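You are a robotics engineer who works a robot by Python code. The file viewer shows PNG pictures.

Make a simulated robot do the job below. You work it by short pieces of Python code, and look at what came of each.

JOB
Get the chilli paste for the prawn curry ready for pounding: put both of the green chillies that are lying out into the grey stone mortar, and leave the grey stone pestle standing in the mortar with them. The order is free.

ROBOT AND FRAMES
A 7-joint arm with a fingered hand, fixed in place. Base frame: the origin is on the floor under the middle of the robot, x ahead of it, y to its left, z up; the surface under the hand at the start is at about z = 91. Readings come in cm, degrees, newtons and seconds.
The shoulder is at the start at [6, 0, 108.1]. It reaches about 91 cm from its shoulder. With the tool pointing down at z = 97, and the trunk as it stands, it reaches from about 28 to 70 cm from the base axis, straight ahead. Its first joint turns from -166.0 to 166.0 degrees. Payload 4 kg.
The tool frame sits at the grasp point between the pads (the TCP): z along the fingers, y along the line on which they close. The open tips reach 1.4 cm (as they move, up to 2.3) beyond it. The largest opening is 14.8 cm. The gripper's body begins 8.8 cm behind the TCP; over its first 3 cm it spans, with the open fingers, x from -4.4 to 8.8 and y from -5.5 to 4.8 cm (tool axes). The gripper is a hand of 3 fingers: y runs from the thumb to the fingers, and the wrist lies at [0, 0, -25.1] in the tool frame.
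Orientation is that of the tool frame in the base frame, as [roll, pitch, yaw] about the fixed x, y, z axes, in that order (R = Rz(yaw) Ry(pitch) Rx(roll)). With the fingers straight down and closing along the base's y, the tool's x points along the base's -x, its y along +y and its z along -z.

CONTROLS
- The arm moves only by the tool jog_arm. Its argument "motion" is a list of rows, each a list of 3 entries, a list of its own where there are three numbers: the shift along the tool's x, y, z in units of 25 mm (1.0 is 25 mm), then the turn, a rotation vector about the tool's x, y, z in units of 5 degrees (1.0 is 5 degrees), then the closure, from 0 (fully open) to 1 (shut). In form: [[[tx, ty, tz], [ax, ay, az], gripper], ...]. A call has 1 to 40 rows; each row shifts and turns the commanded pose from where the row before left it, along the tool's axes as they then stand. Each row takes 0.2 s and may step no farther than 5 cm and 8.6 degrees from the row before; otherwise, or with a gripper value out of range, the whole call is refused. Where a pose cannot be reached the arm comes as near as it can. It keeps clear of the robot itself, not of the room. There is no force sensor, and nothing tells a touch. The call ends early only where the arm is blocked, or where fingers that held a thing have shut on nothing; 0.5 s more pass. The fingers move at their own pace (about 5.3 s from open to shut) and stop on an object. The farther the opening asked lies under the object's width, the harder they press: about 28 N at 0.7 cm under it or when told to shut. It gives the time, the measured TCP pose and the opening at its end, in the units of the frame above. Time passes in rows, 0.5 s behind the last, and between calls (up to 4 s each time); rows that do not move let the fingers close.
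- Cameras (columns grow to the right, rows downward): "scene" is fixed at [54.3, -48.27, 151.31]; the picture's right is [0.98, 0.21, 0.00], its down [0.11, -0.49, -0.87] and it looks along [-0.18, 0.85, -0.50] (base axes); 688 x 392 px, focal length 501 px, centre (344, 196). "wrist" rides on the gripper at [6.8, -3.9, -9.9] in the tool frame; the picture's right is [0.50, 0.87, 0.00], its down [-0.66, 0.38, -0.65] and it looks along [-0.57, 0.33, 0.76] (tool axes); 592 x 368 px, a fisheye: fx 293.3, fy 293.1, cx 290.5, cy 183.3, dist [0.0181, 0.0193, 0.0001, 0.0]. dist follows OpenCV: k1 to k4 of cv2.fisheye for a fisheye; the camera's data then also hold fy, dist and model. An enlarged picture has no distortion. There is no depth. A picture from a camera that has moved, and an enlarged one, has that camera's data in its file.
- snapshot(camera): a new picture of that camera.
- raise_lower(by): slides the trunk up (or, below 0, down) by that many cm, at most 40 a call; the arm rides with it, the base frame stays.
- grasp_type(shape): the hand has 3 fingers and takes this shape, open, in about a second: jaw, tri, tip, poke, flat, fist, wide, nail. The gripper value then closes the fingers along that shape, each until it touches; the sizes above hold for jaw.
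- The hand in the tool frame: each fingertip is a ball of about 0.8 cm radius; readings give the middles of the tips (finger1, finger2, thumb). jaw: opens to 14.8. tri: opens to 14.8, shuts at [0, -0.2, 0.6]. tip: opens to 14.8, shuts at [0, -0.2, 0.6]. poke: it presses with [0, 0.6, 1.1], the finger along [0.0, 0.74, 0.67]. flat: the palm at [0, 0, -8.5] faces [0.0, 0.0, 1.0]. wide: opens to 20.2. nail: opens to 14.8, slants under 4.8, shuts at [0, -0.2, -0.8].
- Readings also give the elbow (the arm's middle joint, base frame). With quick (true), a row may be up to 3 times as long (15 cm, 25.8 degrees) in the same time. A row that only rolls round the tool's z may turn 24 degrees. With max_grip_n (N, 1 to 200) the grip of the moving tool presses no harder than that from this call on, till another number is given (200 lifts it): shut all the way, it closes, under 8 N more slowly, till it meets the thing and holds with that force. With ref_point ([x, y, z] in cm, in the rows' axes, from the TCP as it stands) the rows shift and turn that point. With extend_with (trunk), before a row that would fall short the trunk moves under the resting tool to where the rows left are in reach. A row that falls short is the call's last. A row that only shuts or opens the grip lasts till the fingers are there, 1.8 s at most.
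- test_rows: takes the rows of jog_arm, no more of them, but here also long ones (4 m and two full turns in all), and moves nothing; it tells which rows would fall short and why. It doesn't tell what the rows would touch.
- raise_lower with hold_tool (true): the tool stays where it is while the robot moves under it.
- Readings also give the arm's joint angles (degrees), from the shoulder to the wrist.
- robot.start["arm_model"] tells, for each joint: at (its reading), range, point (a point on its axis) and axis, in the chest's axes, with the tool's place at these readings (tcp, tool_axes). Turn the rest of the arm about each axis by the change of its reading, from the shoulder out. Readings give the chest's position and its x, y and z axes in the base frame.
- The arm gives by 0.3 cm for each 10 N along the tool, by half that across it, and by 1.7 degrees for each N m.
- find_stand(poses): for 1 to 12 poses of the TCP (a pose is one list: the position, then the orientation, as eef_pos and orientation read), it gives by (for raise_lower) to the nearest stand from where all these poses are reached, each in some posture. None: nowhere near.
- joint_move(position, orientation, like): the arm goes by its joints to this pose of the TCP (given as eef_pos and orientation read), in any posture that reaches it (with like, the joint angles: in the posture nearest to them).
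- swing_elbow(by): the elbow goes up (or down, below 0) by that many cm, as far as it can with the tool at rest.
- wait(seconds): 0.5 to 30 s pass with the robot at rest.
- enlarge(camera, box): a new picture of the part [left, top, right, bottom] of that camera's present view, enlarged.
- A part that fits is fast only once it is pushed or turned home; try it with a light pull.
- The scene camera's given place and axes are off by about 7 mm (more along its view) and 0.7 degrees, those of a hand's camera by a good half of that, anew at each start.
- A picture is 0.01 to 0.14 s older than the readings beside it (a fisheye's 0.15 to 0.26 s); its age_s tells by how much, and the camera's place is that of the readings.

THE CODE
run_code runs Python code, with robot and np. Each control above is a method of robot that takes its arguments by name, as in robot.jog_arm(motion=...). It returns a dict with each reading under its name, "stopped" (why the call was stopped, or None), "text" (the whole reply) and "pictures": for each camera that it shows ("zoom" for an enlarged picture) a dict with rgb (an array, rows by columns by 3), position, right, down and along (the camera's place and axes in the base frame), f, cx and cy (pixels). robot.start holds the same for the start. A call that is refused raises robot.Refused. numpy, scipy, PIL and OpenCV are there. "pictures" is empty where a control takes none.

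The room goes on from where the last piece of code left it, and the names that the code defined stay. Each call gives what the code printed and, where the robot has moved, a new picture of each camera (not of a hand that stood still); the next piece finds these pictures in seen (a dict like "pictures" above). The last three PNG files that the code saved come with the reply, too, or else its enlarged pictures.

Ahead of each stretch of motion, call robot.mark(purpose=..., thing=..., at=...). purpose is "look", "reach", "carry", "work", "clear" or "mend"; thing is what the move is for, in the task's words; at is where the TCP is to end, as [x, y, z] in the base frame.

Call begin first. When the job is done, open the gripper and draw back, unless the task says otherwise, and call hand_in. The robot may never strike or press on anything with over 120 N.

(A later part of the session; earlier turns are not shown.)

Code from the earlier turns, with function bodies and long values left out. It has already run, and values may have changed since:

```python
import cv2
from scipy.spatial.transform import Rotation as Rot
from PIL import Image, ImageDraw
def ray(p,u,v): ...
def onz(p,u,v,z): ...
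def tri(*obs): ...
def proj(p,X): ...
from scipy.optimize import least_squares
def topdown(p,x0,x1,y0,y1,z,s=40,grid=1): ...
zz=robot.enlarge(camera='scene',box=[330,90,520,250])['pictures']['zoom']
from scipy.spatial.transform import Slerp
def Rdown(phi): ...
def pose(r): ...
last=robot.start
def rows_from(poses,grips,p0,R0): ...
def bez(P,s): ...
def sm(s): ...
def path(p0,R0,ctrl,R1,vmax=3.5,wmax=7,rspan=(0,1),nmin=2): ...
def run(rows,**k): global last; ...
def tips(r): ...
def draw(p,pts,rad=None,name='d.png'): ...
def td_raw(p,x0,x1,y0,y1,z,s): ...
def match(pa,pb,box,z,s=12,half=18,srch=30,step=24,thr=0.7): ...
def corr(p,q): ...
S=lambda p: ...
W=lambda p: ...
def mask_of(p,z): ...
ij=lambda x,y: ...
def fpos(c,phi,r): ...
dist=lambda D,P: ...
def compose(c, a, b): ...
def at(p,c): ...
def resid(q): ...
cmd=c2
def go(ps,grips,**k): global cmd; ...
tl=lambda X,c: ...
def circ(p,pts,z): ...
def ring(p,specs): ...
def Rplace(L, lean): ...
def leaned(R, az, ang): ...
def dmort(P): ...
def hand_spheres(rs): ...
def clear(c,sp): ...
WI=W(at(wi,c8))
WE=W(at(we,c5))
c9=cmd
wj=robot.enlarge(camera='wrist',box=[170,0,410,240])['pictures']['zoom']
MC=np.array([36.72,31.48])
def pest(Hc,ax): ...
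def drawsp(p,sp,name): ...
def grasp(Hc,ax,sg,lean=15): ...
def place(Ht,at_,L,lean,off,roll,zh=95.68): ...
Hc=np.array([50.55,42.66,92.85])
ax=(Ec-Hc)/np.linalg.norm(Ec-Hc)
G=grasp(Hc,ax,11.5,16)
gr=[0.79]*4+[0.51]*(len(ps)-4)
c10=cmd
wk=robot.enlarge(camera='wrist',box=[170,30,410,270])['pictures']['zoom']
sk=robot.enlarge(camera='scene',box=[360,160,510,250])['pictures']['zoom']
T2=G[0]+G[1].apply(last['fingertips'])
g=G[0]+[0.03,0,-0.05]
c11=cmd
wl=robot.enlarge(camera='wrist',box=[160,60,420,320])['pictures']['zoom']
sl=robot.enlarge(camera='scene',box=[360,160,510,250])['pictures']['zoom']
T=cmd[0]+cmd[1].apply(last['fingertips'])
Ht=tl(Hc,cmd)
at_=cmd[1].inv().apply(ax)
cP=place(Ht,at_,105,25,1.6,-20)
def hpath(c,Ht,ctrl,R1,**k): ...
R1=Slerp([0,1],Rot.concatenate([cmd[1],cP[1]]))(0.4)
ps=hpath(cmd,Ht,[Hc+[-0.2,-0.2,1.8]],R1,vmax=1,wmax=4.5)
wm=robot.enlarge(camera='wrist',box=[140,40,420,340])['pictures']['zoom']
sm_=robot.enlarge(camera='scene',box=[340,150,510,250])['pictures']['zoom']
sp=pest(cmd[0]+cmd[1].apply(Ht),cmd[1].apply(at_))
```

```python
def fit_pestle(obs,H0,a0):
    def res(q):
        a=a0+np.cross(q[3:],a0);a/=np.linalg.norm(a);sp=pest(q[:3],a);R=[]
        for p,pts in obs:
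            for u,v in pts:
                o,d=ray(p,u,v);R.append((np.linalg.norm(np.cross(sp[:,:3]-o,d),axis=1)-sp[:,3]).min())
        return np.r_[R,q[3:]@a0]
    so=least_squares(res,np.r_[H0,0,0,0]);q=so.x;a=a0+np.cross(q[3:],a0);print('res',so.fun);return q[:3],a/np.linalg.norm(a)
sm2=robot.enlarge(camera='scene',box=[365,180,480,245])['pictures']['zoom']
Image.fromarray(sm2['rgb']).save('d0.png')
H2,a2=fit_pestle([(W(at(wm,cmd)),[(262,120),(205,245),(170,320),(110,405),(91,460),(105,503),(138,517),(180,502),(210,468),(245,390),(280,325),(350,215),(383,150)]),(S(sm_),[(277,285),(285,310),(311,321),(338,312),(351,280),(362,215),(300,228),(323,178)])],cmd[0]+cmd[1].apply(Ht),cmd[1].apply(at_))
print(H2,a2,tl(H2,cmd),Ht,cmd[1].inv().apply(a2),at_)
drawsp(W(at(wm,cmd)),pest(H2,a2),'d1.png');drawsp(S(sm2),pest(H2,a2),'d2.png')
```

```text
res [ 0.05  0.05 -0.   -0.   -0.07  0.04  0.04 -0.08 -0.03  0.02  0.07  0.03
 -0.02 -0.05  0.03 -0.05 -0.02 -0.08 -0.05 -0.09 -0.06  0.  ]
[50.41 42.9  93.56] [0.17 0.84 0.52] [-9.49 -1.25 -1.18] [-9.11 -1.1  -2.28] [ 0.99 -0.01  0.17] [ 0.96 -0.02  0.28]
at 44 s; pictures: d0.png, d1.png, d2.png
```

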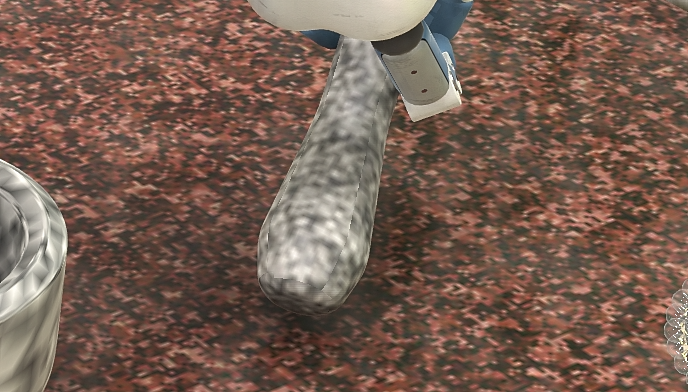

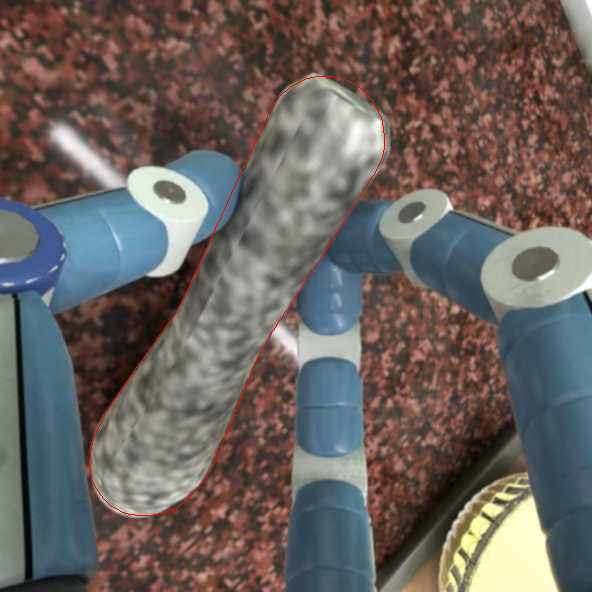

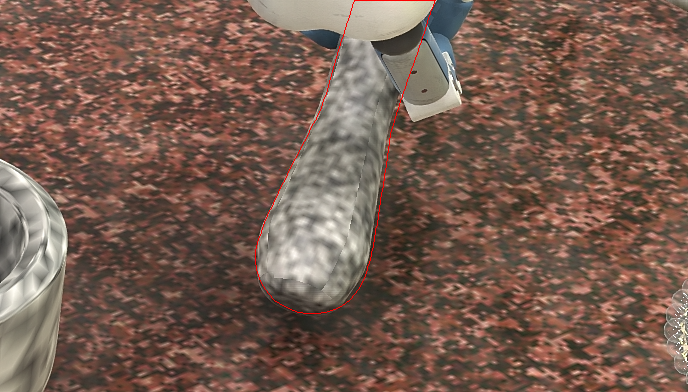

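```python
Ht=tl(H2,cmd);at_=cmd[1].inv().apply(a2);WJ=W(at(wj,c9))
print('A end',tri((WE,366,190),(WI,274,146),(WJ,236,209)),'tip',tri((WE,364,428),(WI,501,89)))
Ap=np.array([[*onz(WI,u,v,z),r] for u,v,z,r in [(278,153,94.4,.5),(305,180,94.3,.62),(345,187,94.3,.62),(390,189,94.3,.55),(440,180,94.5,.48),(485,158,94.7,.4),(508,128,94.9,.3),(501,89,95,.15)]]);print(Ap)
def dsp(a,b): return round(float((np.linalg.norm(a[:,None,:3]-b[None,:,:3],axis=2)-a[:,None,3]-b[None,:,3]).min()),2)
for L in (90,100,110):
  for roll in (-20,-10,0):
    c=place(Ht,at_,L,26,1.55,roll,95.65);pw=pest(c[0]+c[1].apply(Ht),c[1].apply(at_))
    print(L,roll,c[0],c[0]+c[1].apply([0,0,-25.1]),clear(c,hand_spheres([.8,.8,3.3])),clear(c,hand_spheres([3,3,3.3])),clear(c,hand_spheres([4.2]*3)),clear(c,pest(Ht,at_)[10:]),clear(c,pest(Ht,at_)[:10]),dsp(pw,Ap))
cP=place(Ht,at_,100,26,1.55,-15,95.65)
Hup=np.r_[MC,103.6]+[0,0.6,0]
ps=hpath(cmd,Ht,[H2+[0,0,7],H2+[-1,-1,14],Hup+[3,2,4],Hup],cP[1],vmax=2.2,wmax=4.5,rspan=(0,0.75))
print(len(ps),[clear(c,pest(Ht,at_)) for c in ps],[clear(c,hand_spheres([.8,.8,3.3])) for c in ps])
print(robot.test_rows(motion=rows_from(ps+[cP],[1]*(len(ps)+1),*cmd))['text'])
```

```text
A end (array([33.82, 31.61, 94.44]), [0.03, 0.28, 0.29]) tip (array([39.4 , 34.32, 95.64]), [0.1, 0.1])
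[[34.08 31.13 94.4   0.5 ]
 [34.98 30.42 94.3   0.62]
 [36.23 30.44 94.3   0.62]
 [37.59 30.63 94.3   0.55]
 [38.95 31.27 94.5   0.48]
 [39.94 32.2  94.7   0.4 ]
 [40.2  33.15 94.9   0.3 ]
 [39.63 34.04 95.    0.15]]
90 -20 [ 37.81  36.42 104.62] [ 29.35  13.65 110.94] 2.33 1.39 0.49 0.04 0.03 0.37
90 -10 [ 37.94  36.6  104.53] [ 33.65  12.83 111.34] 2.0 0.93 0.2 0.04 0.03 0.37
90 0 [ 38.04  36.8  104.43] [ 38.04  12.69 111.41] 1.59 0.24 -0.25 0.04 0.03 0.37
100 -20 [ 36.93  36.53 104.62] [ 32.56  12.64 110.94] 2.33 1.39 0.49 0.04 0.03 0.32
100 -10 [ 37.04  36.73 104.53] [ 36.94  12.58 111.34] 2.0 0.93 0.2 0.04 0.03 0.32
100 0 [ 37.1   36.95 104.43] [ 41.29  13.2  111.41] 1.59 0.24 -0.25 0.04 0.03 0.32
110 -20 [ 36.05  36.49 104.62] [ 35.89  12.2  110.94] 2.33 1.39 0.49 0.04 0.03 0.25
110 -10 [ 36.12  36.71 104.53] [ 40.22  12.9  111.34] 2.0 0.93 0.2 0.04 0.03 0.25
110 0 [ 36.15  36.93 104.43] [ 44.39  14.28 111.41] 1.59 0.24 -0.25 0.04 0.03 0.25
18 [9.77, 9.63, 9.45, 9.26, 8.92, 8.36, 7.72, 6.98, 6.14, 5.23, 4.52, 4.11, 3.91, 3.88, 4.0, 4.1, 4.12, 4.09] [9.36, 9.48, 9.72, 10.08, 10.61, 11.22, 11.84, 12.38, 12.78, 12.54, 12.05, 11.61, 11.22, 10.8, 10.36, 9.93, 9.6, 9.47]
every row is in reach
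fingertips at the last pose, as now bent (base frame): [[37.3, 37.0, 105.2], [37.4, 36.8, 104.1], [33.8, 37.3, 104.2]]
at 44 s; pictures: scene, wrist
```

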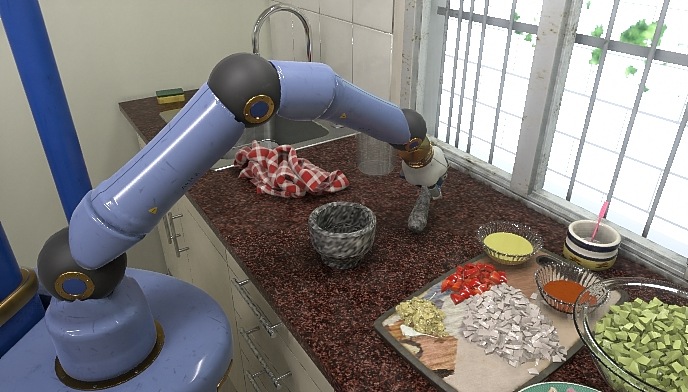

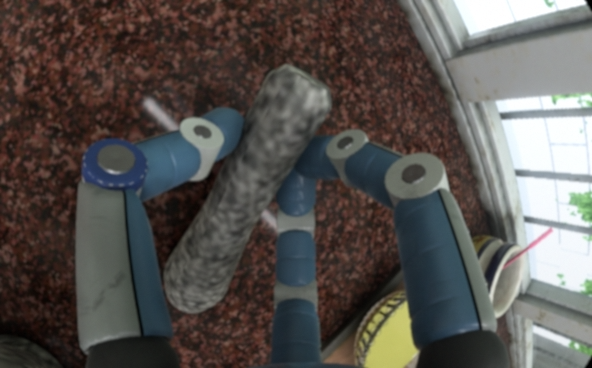

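```python
cP=place(Ht,at_,100,26,1.55,-18,95.65)
robot.mark(purpose='carry',thing='grey stone pestle',at=cP[0].tolist())
Hup=np.r_[MC,102.8]+[0,0.7,0]
ps=hpath(cmd,Ht,[H2+[0,0,7],H2+[-1,-1,14],Hup+[2,1.5,4.8],Hup],cP[1],vmax=2.0,wmax=4.0,rspan=(0,0.75))
r13=go(ps,1);c13=cmd
wn=robot.enlarge(camera='wrist',box=[110,40,420,368])['pictures']['zoom']
sn_=robot.enlarge(camera='scene',box=[240,130,450,275])['pictures']['zoom']
sp=pest(cmd[0]+cmd[1].apply(Ht),cmd[1].apply(at_))
drawsp(W(at(wn,cmd)),sp,'d1.png');drawsp(S(sn_),sp,'d2.png')
```

```text
t: 47.9
eef_pos: [37.26, 35.74, 111.93]
orientation: [154.0, -73.3, 108.7]
width: 2.96
shape: jaw
fingertips: [[0.63, 0.41, 0.29], [-0.46, 0.36, 0.42], [-0.05, -3.24, 0.42]]
joint angles: [49.2, 60.1, 98.5, 135.4, 20.8, -3.1, -0.3]
elbow: [27.83, -19.64, 125.17]
joints allow a turn about the tool's z of: [250.0, -290.0]
trunk travel left (down, up): [-51.6, 7.4]
chest position: [0.02, -0.07, 108.02]
chest axes: [[1.0, 0.0, -0.0003], [0.0, 1.0, -0.0002], [0.0003, 0.0002, 1.0]]
cmd [ 37.23  35.74 111.75] [153.54 -73.33 109.09] stopped None
at 48 s; pictures: scene, wrist, d1.png, d2.png
```

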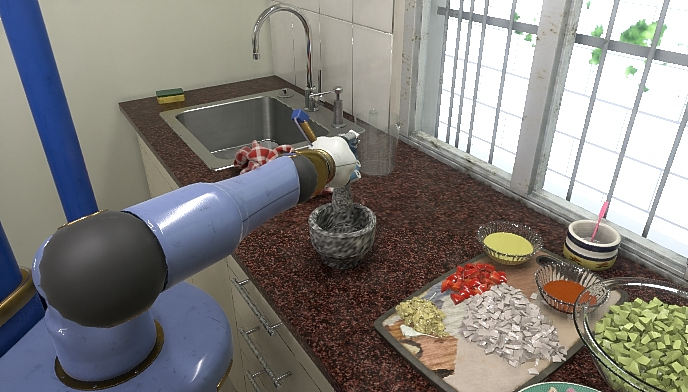

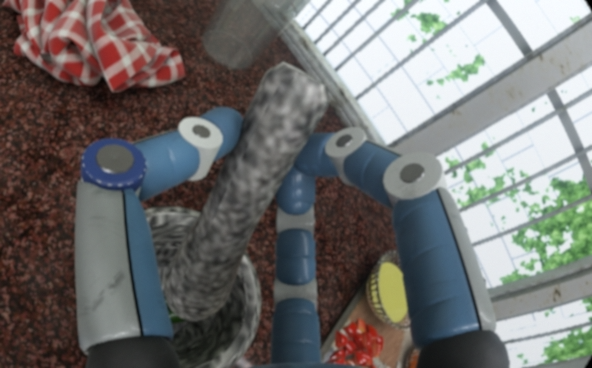

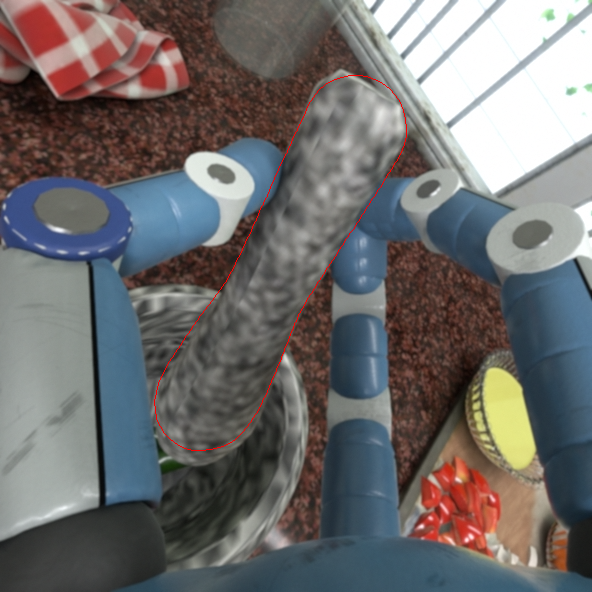

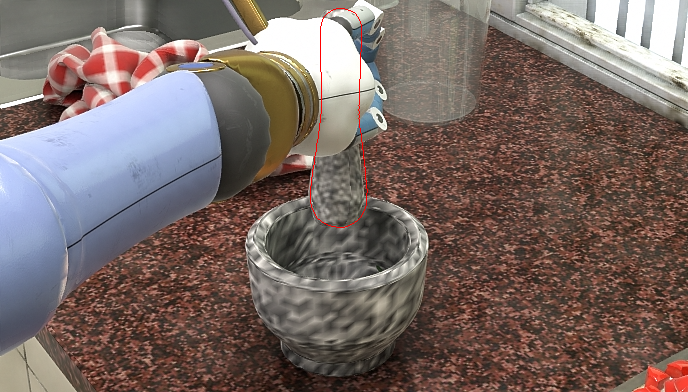

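```python
wo=robot.enlarge(camera='wrist',box=[135,190,290,365])['pictures']['zoom']
so_=robot.enlarge(camera='scene',box=[290,175,400,240])['pictures']['zoom']
Image.fromarray(wo['rgb']).save('d0.png')
drawsp(W(at(wo,cmd)),sp,'d1.png');drawsp(S(so_),sp,'d2.png')
```

```text
at 48 s; pictures: d0.png, d1.png, d2.png
```

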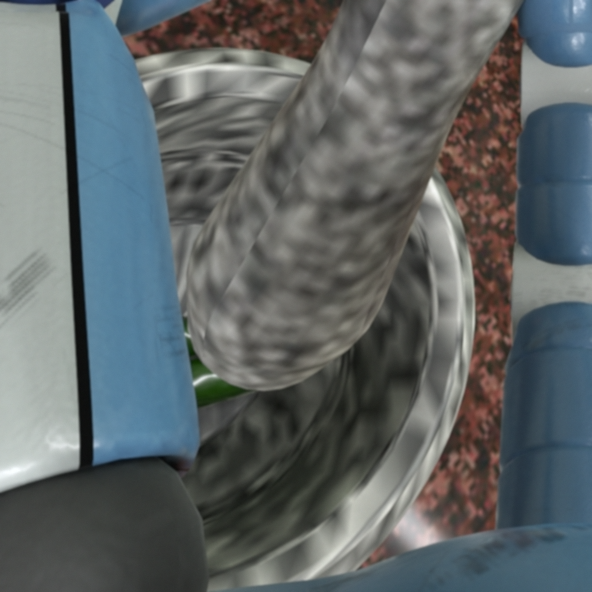

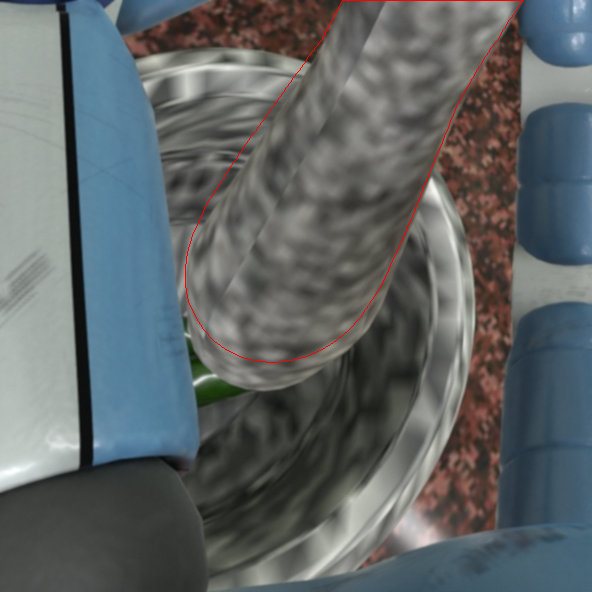

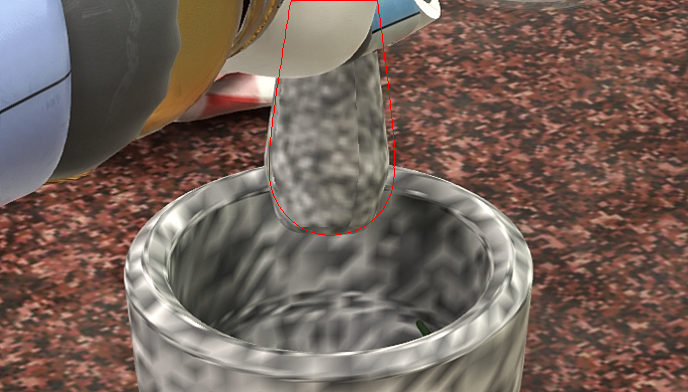

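```python
sp_=robot.enlarge(camera='scene',box=[315,190,370,222])['pictures']['zoom'];print(sp_['f'])
Image.fromarray(cv2.resize(sp_['rgb'],None,fx=1.5,fy=1.5,interpolation=cv2.INTER_CUBIC)).save('d0.png')
H3,a3=fit_pestle([(W(at(wo,cmd)),[(342,2),(305,75),(250,158),(200,230),(187,290),(262,390),(372,322),(412,228),(445,140),(500,40)]),(W(at(wn,cmd)),[(300,122),(385,180),(260,215)]),(S(so_),[(278,85),(270,130),(265,165),(389,165),(386,115),(380,65),(330,236)])],cmd[0]+cmd[1].apply(Ht),cmd[1].apply(at_))
print(H3,a3,tl(H3,cmd),Ht,cmd[1].inv().apply(a3),at_)
Image.fromarray(ring(W(at(wo,cmd)),[(*MC,99.9,5.4),(*MC,99.5,6.48),(*MC,99.4,5.02)])).save('d1.png')
drawsp(S(sp_),pest(H3,a3),'d2.png')
```

```text
6139.1
res [ 0.02 -0.04 -0.09 -0.01 -0.13  0.02 -0.02 -0.07 -0.07 -0.04 -0.01  0.01
 -0.05 -0.1  -0.05  0.02 -0.08 -0.08 -0.1  -0.05  0.  ]
[ 36.72  31.7  102.99] [-0.08  0.47  0.88] [-9.44 -1.17 -1.69] [-9.49 -1.25 -1.18] [ 0.98 -0.02  0.21] [ 0.99 -0.01  0.17]
at 48 s; pictures: d0.png, d1.png, d2.png
```

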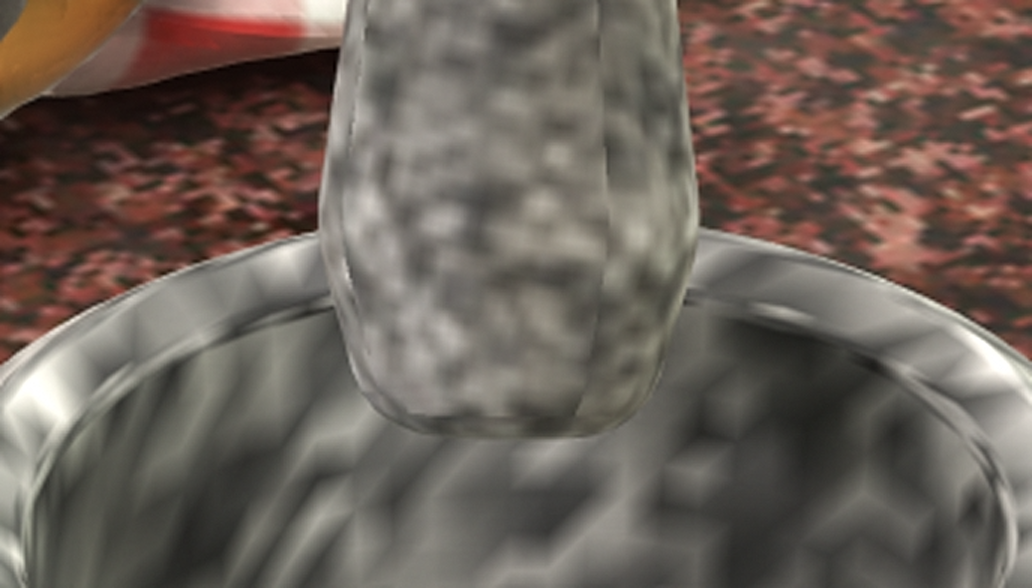

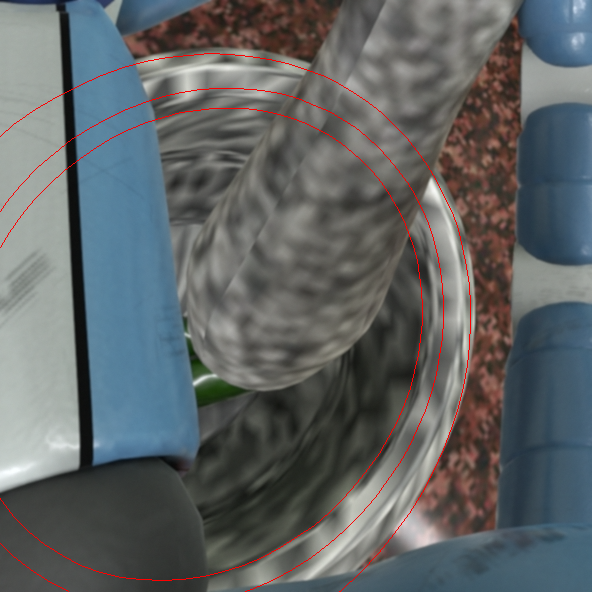

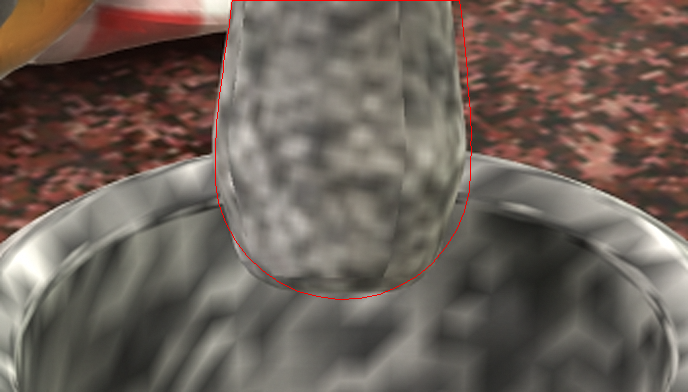

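```python
pp=np.array([(0,1.05),(.25,1.4),(.55,1.58),(2.2,1.95),(3.3,1.85),(4.5,1.72),(6,1.5),(7.3,1.3),(8.5,1.29),(10,1.33),(12,1.38),(14.2,1.42),(15.1,1.0)])
ss=np.unique(np.r_[pp[:,0],np.linspace(0,15.1,50)]);rr=np.interp(ss,*pp.T)
def pmesh(H,a,n=48):
    b=np.cross(a,[1,0.1,0.05]);b/=np.linalg.norm(b);c=np.cross(a,b);t=np.linspace(0,2*np.pi,n,endpoint=False)
    return H+(ss-2)[:,None,None]*a+rr[:,None,None]*(np.cos(t)[:,None]*b+np.sin(t)[:,None]*c)[None]
pc=(np.vstack([[0,-5],pp,[15.1,-5]])*1000).astype(np.float32).reshape(-1,1,2)
def fit2(obs,H0,a0):
    def res(q):
        a=a0+np.cross(q[3:],a0);a/=np.linalg.norm(a);R=[];H=H0+q[:3]
        for p,pts in obs:
            for u,v in pts:
                o,d=ray(p,u,v);t0=(H+5*a-o)@d;P=o+np.outer(t0+np.linspace(-8,8,200),d)-H
                s_=P@a;r_=np.linalg.norm(P-np.outer(s_,a),axis=1)
                R.append(min(-cv2.pointPolygonTest(pc,(float((x+2)*1000),float(y*1000)),True)/1000 for x,y in zip(s_,r_)))
        return np.r_[R,q[3:]@a0]
    from scipy.optimize import approx_fprime
    so=least_squares(res,np.zeros(6),jac=lambda q:approx_fprime(q,res,[.02]*3+[.003]*3));q=so.x;a=a0+np.cross(q[3:],a0);print('res',so.fun);return H0+q[:3],a/np.linalg.norm(a)
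H3,a3=fit2([(W(at(wo,cmd)),[(342,2),(305,75),(250,158),(200,230),(187,290),(205,362),(262,390),(330,365),(372,322),(412,228),(445,140),(500,40)]),(W(at(wn,cmd)),[(300,122),(385,180),(260,215)]),(S(sp_),np.array([(346,5),(330,120),(320,215),(355,380),(410,433),(510,437),(610,434),(660,380),(699,215),(678,5)])/1.5)],H3,a3)
Ht=tl(H3,cmd);at_=cmd[1].inv().apply(a3);print(H3,a3,Ht,at_)
w=rr**2*np.gradient(ss);print('com s',(w*ss).sum()/w.sum(),'vol',np.pi*w.sum())
for off,lean,zh in [(1.6,25,95.9),(1.6,27,95.9),(1.9,22,95.9),(1.9,24,95.9),(2.2,20,95.9),(2.2,21,95.9)]:
    c=place(Ht,at_,100,lean,off,-18,zh);m=pmesh(c[0]+c[1].apply(Ht),c[1].apply(at_));d=dmort(m.reshape(-1,3)).reshape(m.shape[:2]).min(1)
    print(off,lean,c[0],'floor',d[ss<.3].min().round(2),'wall',d[(ss>1)&(ss<4)].min().round(2),'rim',d[ss>4].min().round(2),'chilli',dsp(np.c_[m.reshape(-1,3),np.zeros(m.size//3)],Ap),clear(c,hand_spheres([.8,.8,3.3])),clear(c,hand_spheres([3,3,3.3])),clear(c,hand_spheres([4.2]*3)))
```

```text
res [ 0.04 -0.   -0.07  0.   -0.01 -0.07 -0.03  0.06  0.01 -0.03 -0.02 -0.03
 -0.02 -0.01 -0.05 -0.01  0.01  0.01  0.02  0.02 -0.01  0.01 -0.02 -0.02
 -0.05 -0.  ]
[ 36.67  31.77 103.19] [-0.08  0.46  0.89] [-9.23 -1.2  -1.68] [ 0.98 -0.02  0.2 ]
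com s 6.613427430598043 vol 108.86499526942247
1.6 25 [ 37.06  36.63 104.63] floor -0.01 wall 0.59 rim 0.23 chilli 0.24 1.92 1.26 0.39
1.6 27 [ 37.01  36.93 104.51] floor -0.01 wall 0.58 rim 0.1 chilli 0.24 2.01 1.21 0.3
1.9 22 [ 37.09  36.47 104.8 ] floor -0.01 wall 0.36 rim 0.16 chilli 0.47 1.55 1.18 0.52
1.9 24 [ 37.04  36.78 104.69] floor -0.01 wall 0.34 rim 0.0 chilli 0.47 1.8 1.29 0.44
2.2 20 [ 37.09  36.46 104.9 ] floor -0.01 wall 0.12 rim 0.0 chilli 0.76 1.29 1.15 0.57
2.2 21 [ 37.07  36.62 104.85] floor -0.01 wall 0.11 rim -0.06 chilli 0.75 1.42 1.21 0.53
at 48 s; pictures: none, as the robot has not moved
```

```python
cP=place(Ht,at_,100,24,1.85,-18,95.85);Hf=cP[0]+cP[1].apply(Ht)
ps=hpath(cmd,Ht,[Hf+[0.05,-0.3,3.5],Hf],cP[1],vmax=1.3,wmax=3)
print(len(ps),[round(float(dmort(pmesh(c[0]+c[1].apply(Ht),c[1].apply(at_)).reshape(-1,3)).min()),2) for c in ps])
t=robot.test_rows(motion=rows_from(ps,[1]*len(ps),*cmd));print(t['text'])
if 'every row' in t['text']:
    robot.mark(purpose='carry',thing='grey stone pestle',at=cP[0].tolist())
    r14=go(ps,1);c14=cmd
    wp_=robot.enlarge(camera='wrist',box=[110,40,420,368])['pictures']['zoom']
    sq=robot.enlarge(camera='scene',box=[260,160,430,275])['pictures']['zoom']
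    sp=pest(cmd[0]+cmd[1].apply(Ht),cmd[1].apply(at_))
    drawsp(W(at(wp_,cmd)),sp,'d1.png');drawsp(S(sq),sp,'d2.png')
```

```text
9 [3.96, 3.4, 2.64, 1.94, 1.29, 0.75, 0.37, 0.14, -0.06]
every row is in reach
fingertips at the last pose, as now bent (base frame): [[37.4, 37.1, 105.3], [37.5, 36.9, 104.2], [33.9, 37.5, 104.3]]
t: 50.1
eef_pos: [36.99, 36.7, 104.78]
orientation: [151.3, -76.9, 111.3]
width: 2.97
shape: jaw
fingertips: [[0.63, 0.41, 0.29], [-0.46, 0.36, 0.42], [-0.05, -3.24, 0.42]]
joint angles: [42.7, 77.1, 87.9, 138.4, 10.3, -12.5, -7.1]
elbow: [32.78, -19.68, 115.43]
joints allow a turn about the tool's z of: [250.0, -260.0]
trunk travel left (down, up): [-51.6, 7.4]
chest position: [0.02, -0.08, 108.02]
chest axes: [[1.0, -0.0001, -0.0003], [0.0001, 1.0, -0.0001], [0.0003, 0.0001, 1.0]]
cmd [ 37.05  36.73 104.64] [151.06 -76.98 111.58] stopped None
at 50 s; pictures: scene, wrist, d1.png, d2.png
```

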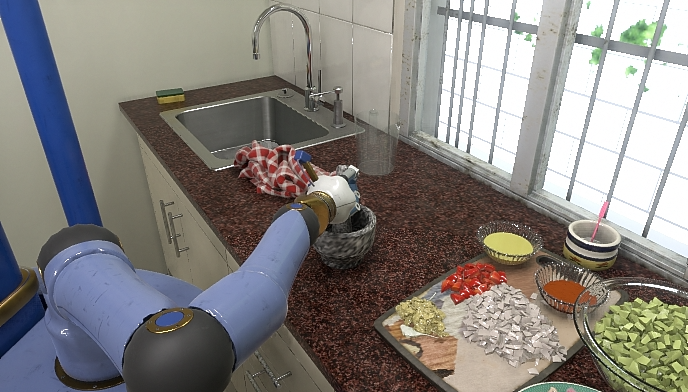

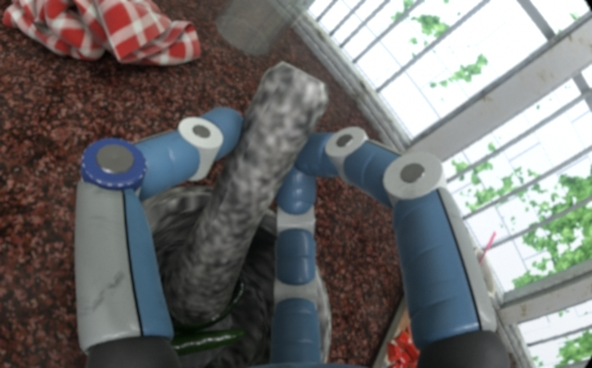

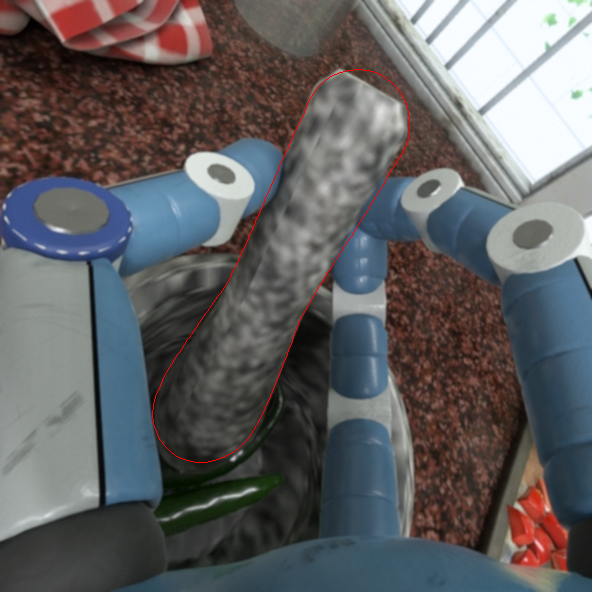

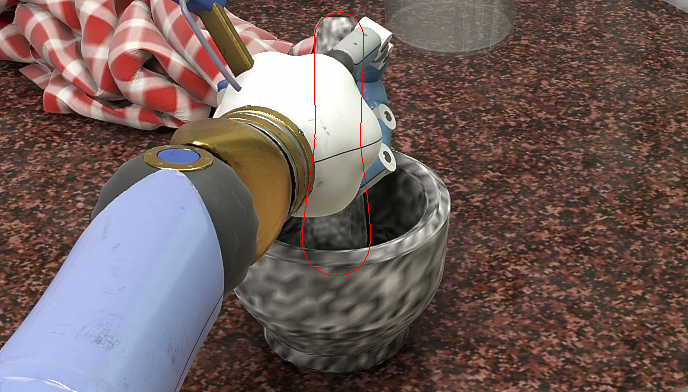

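```python
print([clear(cmd,hand_spheres([r]*3)) for r in (3,3.5,4.05,4.3)])
robot.mark(purpose='clear',thing='grey stone pestle',at=cmd[0].tolist())
Pw=pest(cmd[0]+cmd[1].apply(Ht),cmd[1].apply(at_))
r15=go([cmd,cmd],[0.56,0.56])
wq=robot.enlarge(camera='wrist',box=[110,40,420,368])['pictures']['zoom']
sr=robot.enlarge(camera='scene',box=[260,160,430,275])['pictures']['zoom']
drawsp(W(at(wq,cmd)),Pw,'d1.png');drawsp(S(sr),Pw,'d2.png')
```

```text
[1.25, 0.92, 0.51, 0.31]
t: 52.3
eef_pos: [36.98, 36.7, 104.76]
orientation: [151.3, -76.8, 111.3]
width: 6.63
shape: jaw
fingertips: [[3.49, 1.95, 0.51], [-3.47, 1.99, 0.67], [0.01, -4.15, 0.56]]
joint angles: [42.7, 77.0, 87.9, 138.4, 10.3, -12.6, -7.1]
elbow: [32.53, -19.57, 115.38]
joints allow a turn about the tool's z of: [250.0, -260.0]
trunk travel left (down, up): [-51.6, 7.4]
chest position: [-0.0, -0.09, 108.02]
chest axes: [[1.0, 0.0, -0.0001], [0.0, 1.0, 0.0], [0.0001, 0.0, 1.0]]
cmd [ 37.05  36.73 104.64] [151.06 -76.98 111.58] stopped None
at 52 s; pictures: scene, wrist, d1.png, d2.png
```

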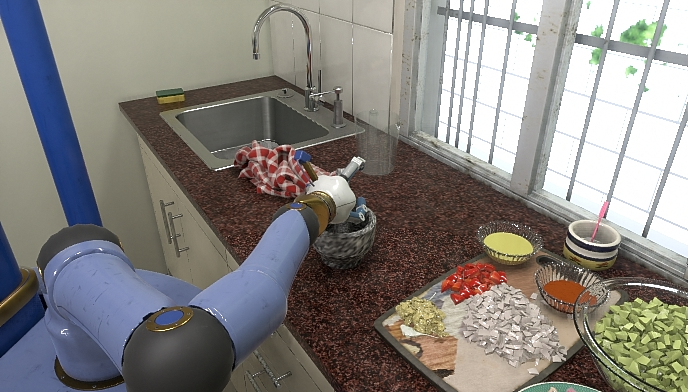

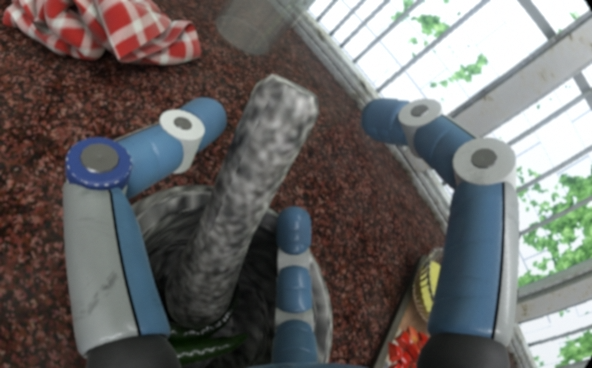

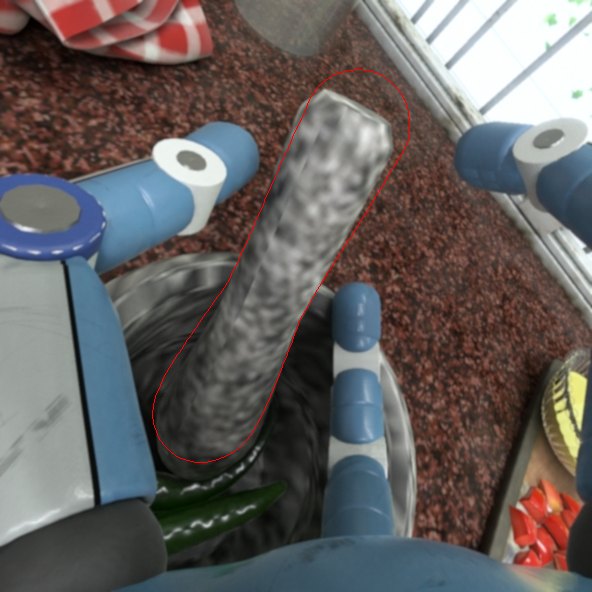

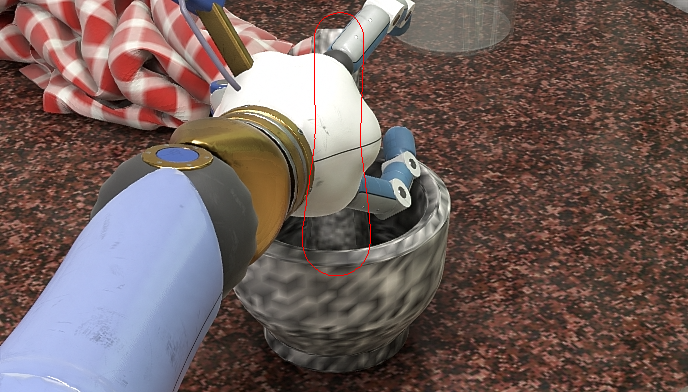

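```python
H4,a4=fit2([(W(at(wq,cmd)),[(299,120),(275,190),(245,255),(215,310),(385,168),(345,235),(312,290),(290,345),(205,478),(358,106)]),(S(sr),[(315,42),(361,40),(338,29),(305,235),(366,232)])],cmd[0]+cmd[1].apply(Ht),cmd[1].apply(at_))
print(H4,a4,np.degrees(np.arccos(a4[2])));Pw=pest(H4,a4)
p0=cmd[0];Pe=np.array([37.5,28.5,118.]);Re=cmd[1]*Rot.from_rotvec([0,-np.radians(22),0])
ps=path(*cmd,[p0+[-0.5,-2.5,5],Pe],Re,vmax=2.4,wmax=5,rspan=(0.25,1))
def hw(c,r): h=hand_spheres([r]*3);return np.c_[c[0]+c[1].apply(h[:,:3]),h[:,3]]
gr=[0.56]*5+[0.0]*(len(ps)-5)
cl=[(clear(c,hand_spheres([4.1 if g>0 else 8.2]*3)),dsp(hw(c,4.1),Pw),dsp(hw(c,4.1 if g>0 else 8.2),Pw)) for c,g in zip(ps,gr)];print(len(ps),cl)
t=robot.test_rows(motion=rows_from(ps,gr,*cmd));print(t['text'])
if 'every row' in t['text'] and np.min(cl)>0.15:
    robot.mark(purpose='clear',thing='grey stone pestle',at=Pe.tolist())
    r16=go(ps,gr);c16=cmd
    wr=robot.enlarge(camera='wrist',box=[130,60,400,330])['pictures']['zoom']
    st=robot.enlarge(camera='scene',box=[260,160,430,275])['pictures']['zoom']
```

```text
res [-0.04 -0.2  -0.13 -0.   -0.1  -0.11 -0.11  0.15 -0.05 -0.06  0.07 -0.04
  0.01 -0.03 -0.13 -0.01]
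[36.5  32.86 95.2 ] [-0.07  0.43  0.9 ] 25.79522194194247
10 [(0.86, 0.37, 0.37), (1.59, 0.45, 0.45), (2.71, 1.1, 1.1), (4.48, 2.6, 2.6), (6.76, 4.58, 4.58), (6.25, 6.7, 8.04), (8.21, 8.71, 9.67), (9.93, 10.39, 11.1), (11.18, 11.53, 12.11), (11.65, 11.95, 12.48)]
every row is in reach
fingertips at the last pose, as now bent (base frame): [[39.4, 30.7, 120.9], [39.6, 26.8, 115.1], [33.5, 29.4, 117.3]]
t: 54.8
eef_pos: [37.31, 28.51, 118.0]
orientation: [168.6, -56.2, 92.6]
width: 14.8
shape: jaw
fingertips: [[7.03, 4.12, 0.64], [-7.1, 4.08, 0.63], [0.12, -8.17, 0.64]]
joint angles: [83.0, 30.6, 119.4, 125.0, 25.8, 31.8, 15.9]
elbow: [11.16, -15.06, 137.72]
joints allow a turn about the tool's z of: [180.0, -270.0]
trunk travel left (down, up): [-51.6, 7.4]
chest position: [-0.01, -0.08, 107.99]
chest axes: [[1.0, 0.0, 0.0], [0.0, 1.0, 0.0], [0.0, 0.0, 1.0]]
cmd [ 37.5  28.5 118. ] [168.75 -56.05  92.64] stopped None
at 55 s; pictures: scene, wrist, 107_zoom.png, 108_zoom.png
```

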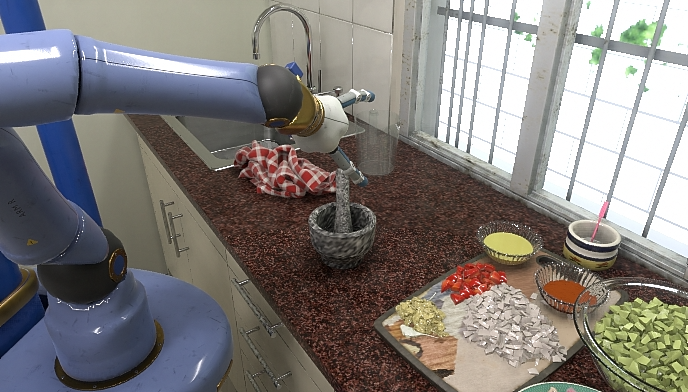

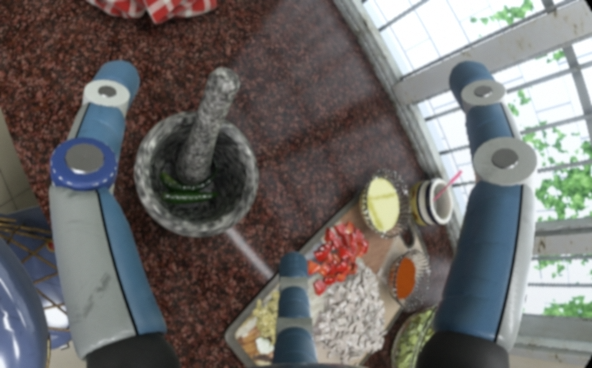

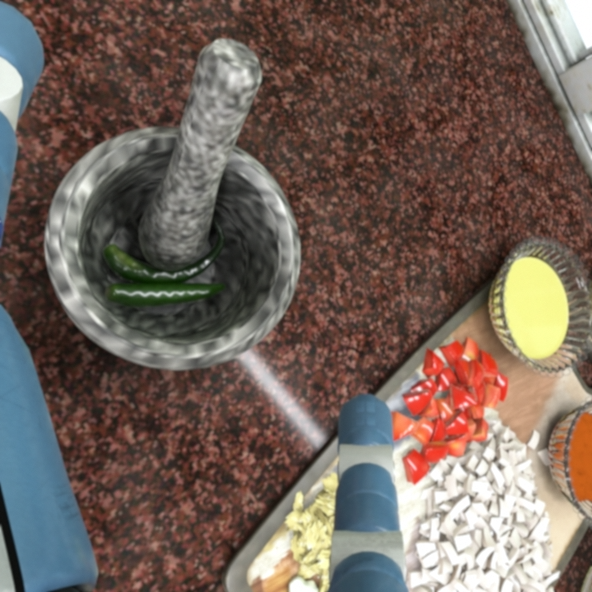

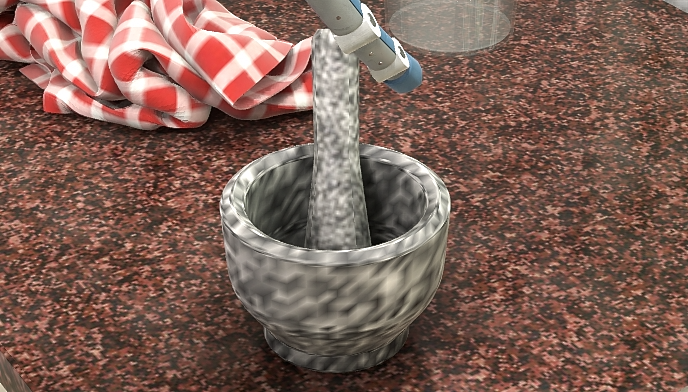

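```python
su=robot.enlarge(camera='scene',box=[260,160,430,275])['pictures']['zoom']
fin=robot.snapshot(camera='scene')['pictures']['scene']
WR=W(at(wr,c16))
top,e=tri((S(su),337,31),(WR,229,62));print('pestle top',top,e)
print('mortar now',circ(WR,[(45,245),(70,168),(140,128),(270,175),(300,255),(270,330),(185,370),(90,335)],99.6),'was',MC)
Image.fromarray(np.vstack([robot.start['pictures']['scene']['rgb'],fin['rgb']])).save('d1.png')
Image.fromarray(np.vstack([st['rgb'],su['rgb']])).save('d2.png')
```

```text
pestle top [ 35.41  38.09 107.05] [0.05, 0.05]
mortar now [37.03 31.66  6.52] was [36.72 31.48]
at 55 s; pictures: d1.png, d2.png
```

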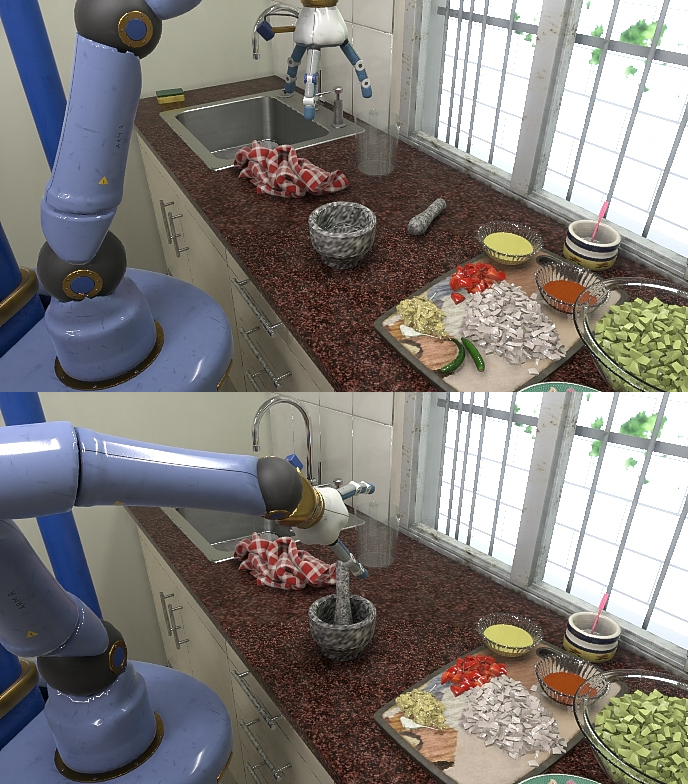

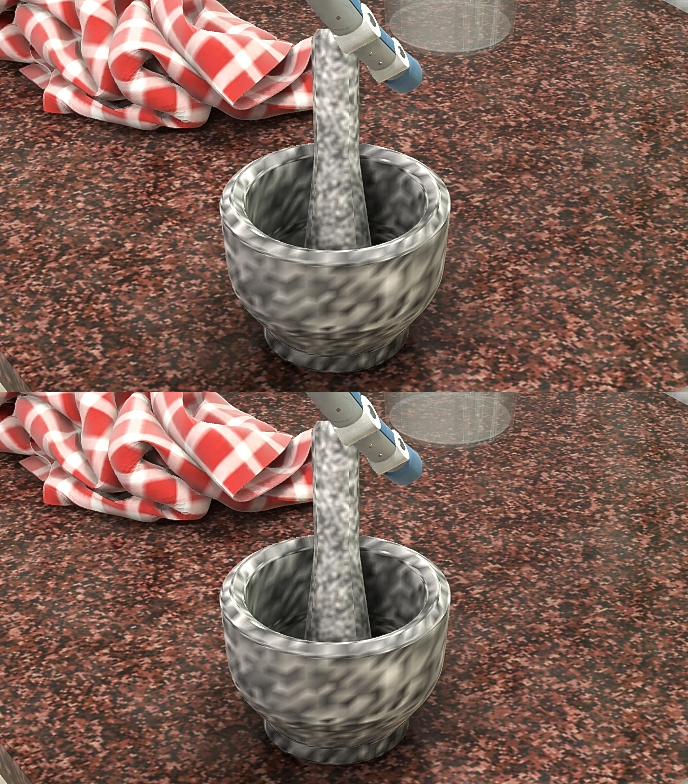

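Request:
hand_in()

```text
Handed in.
```

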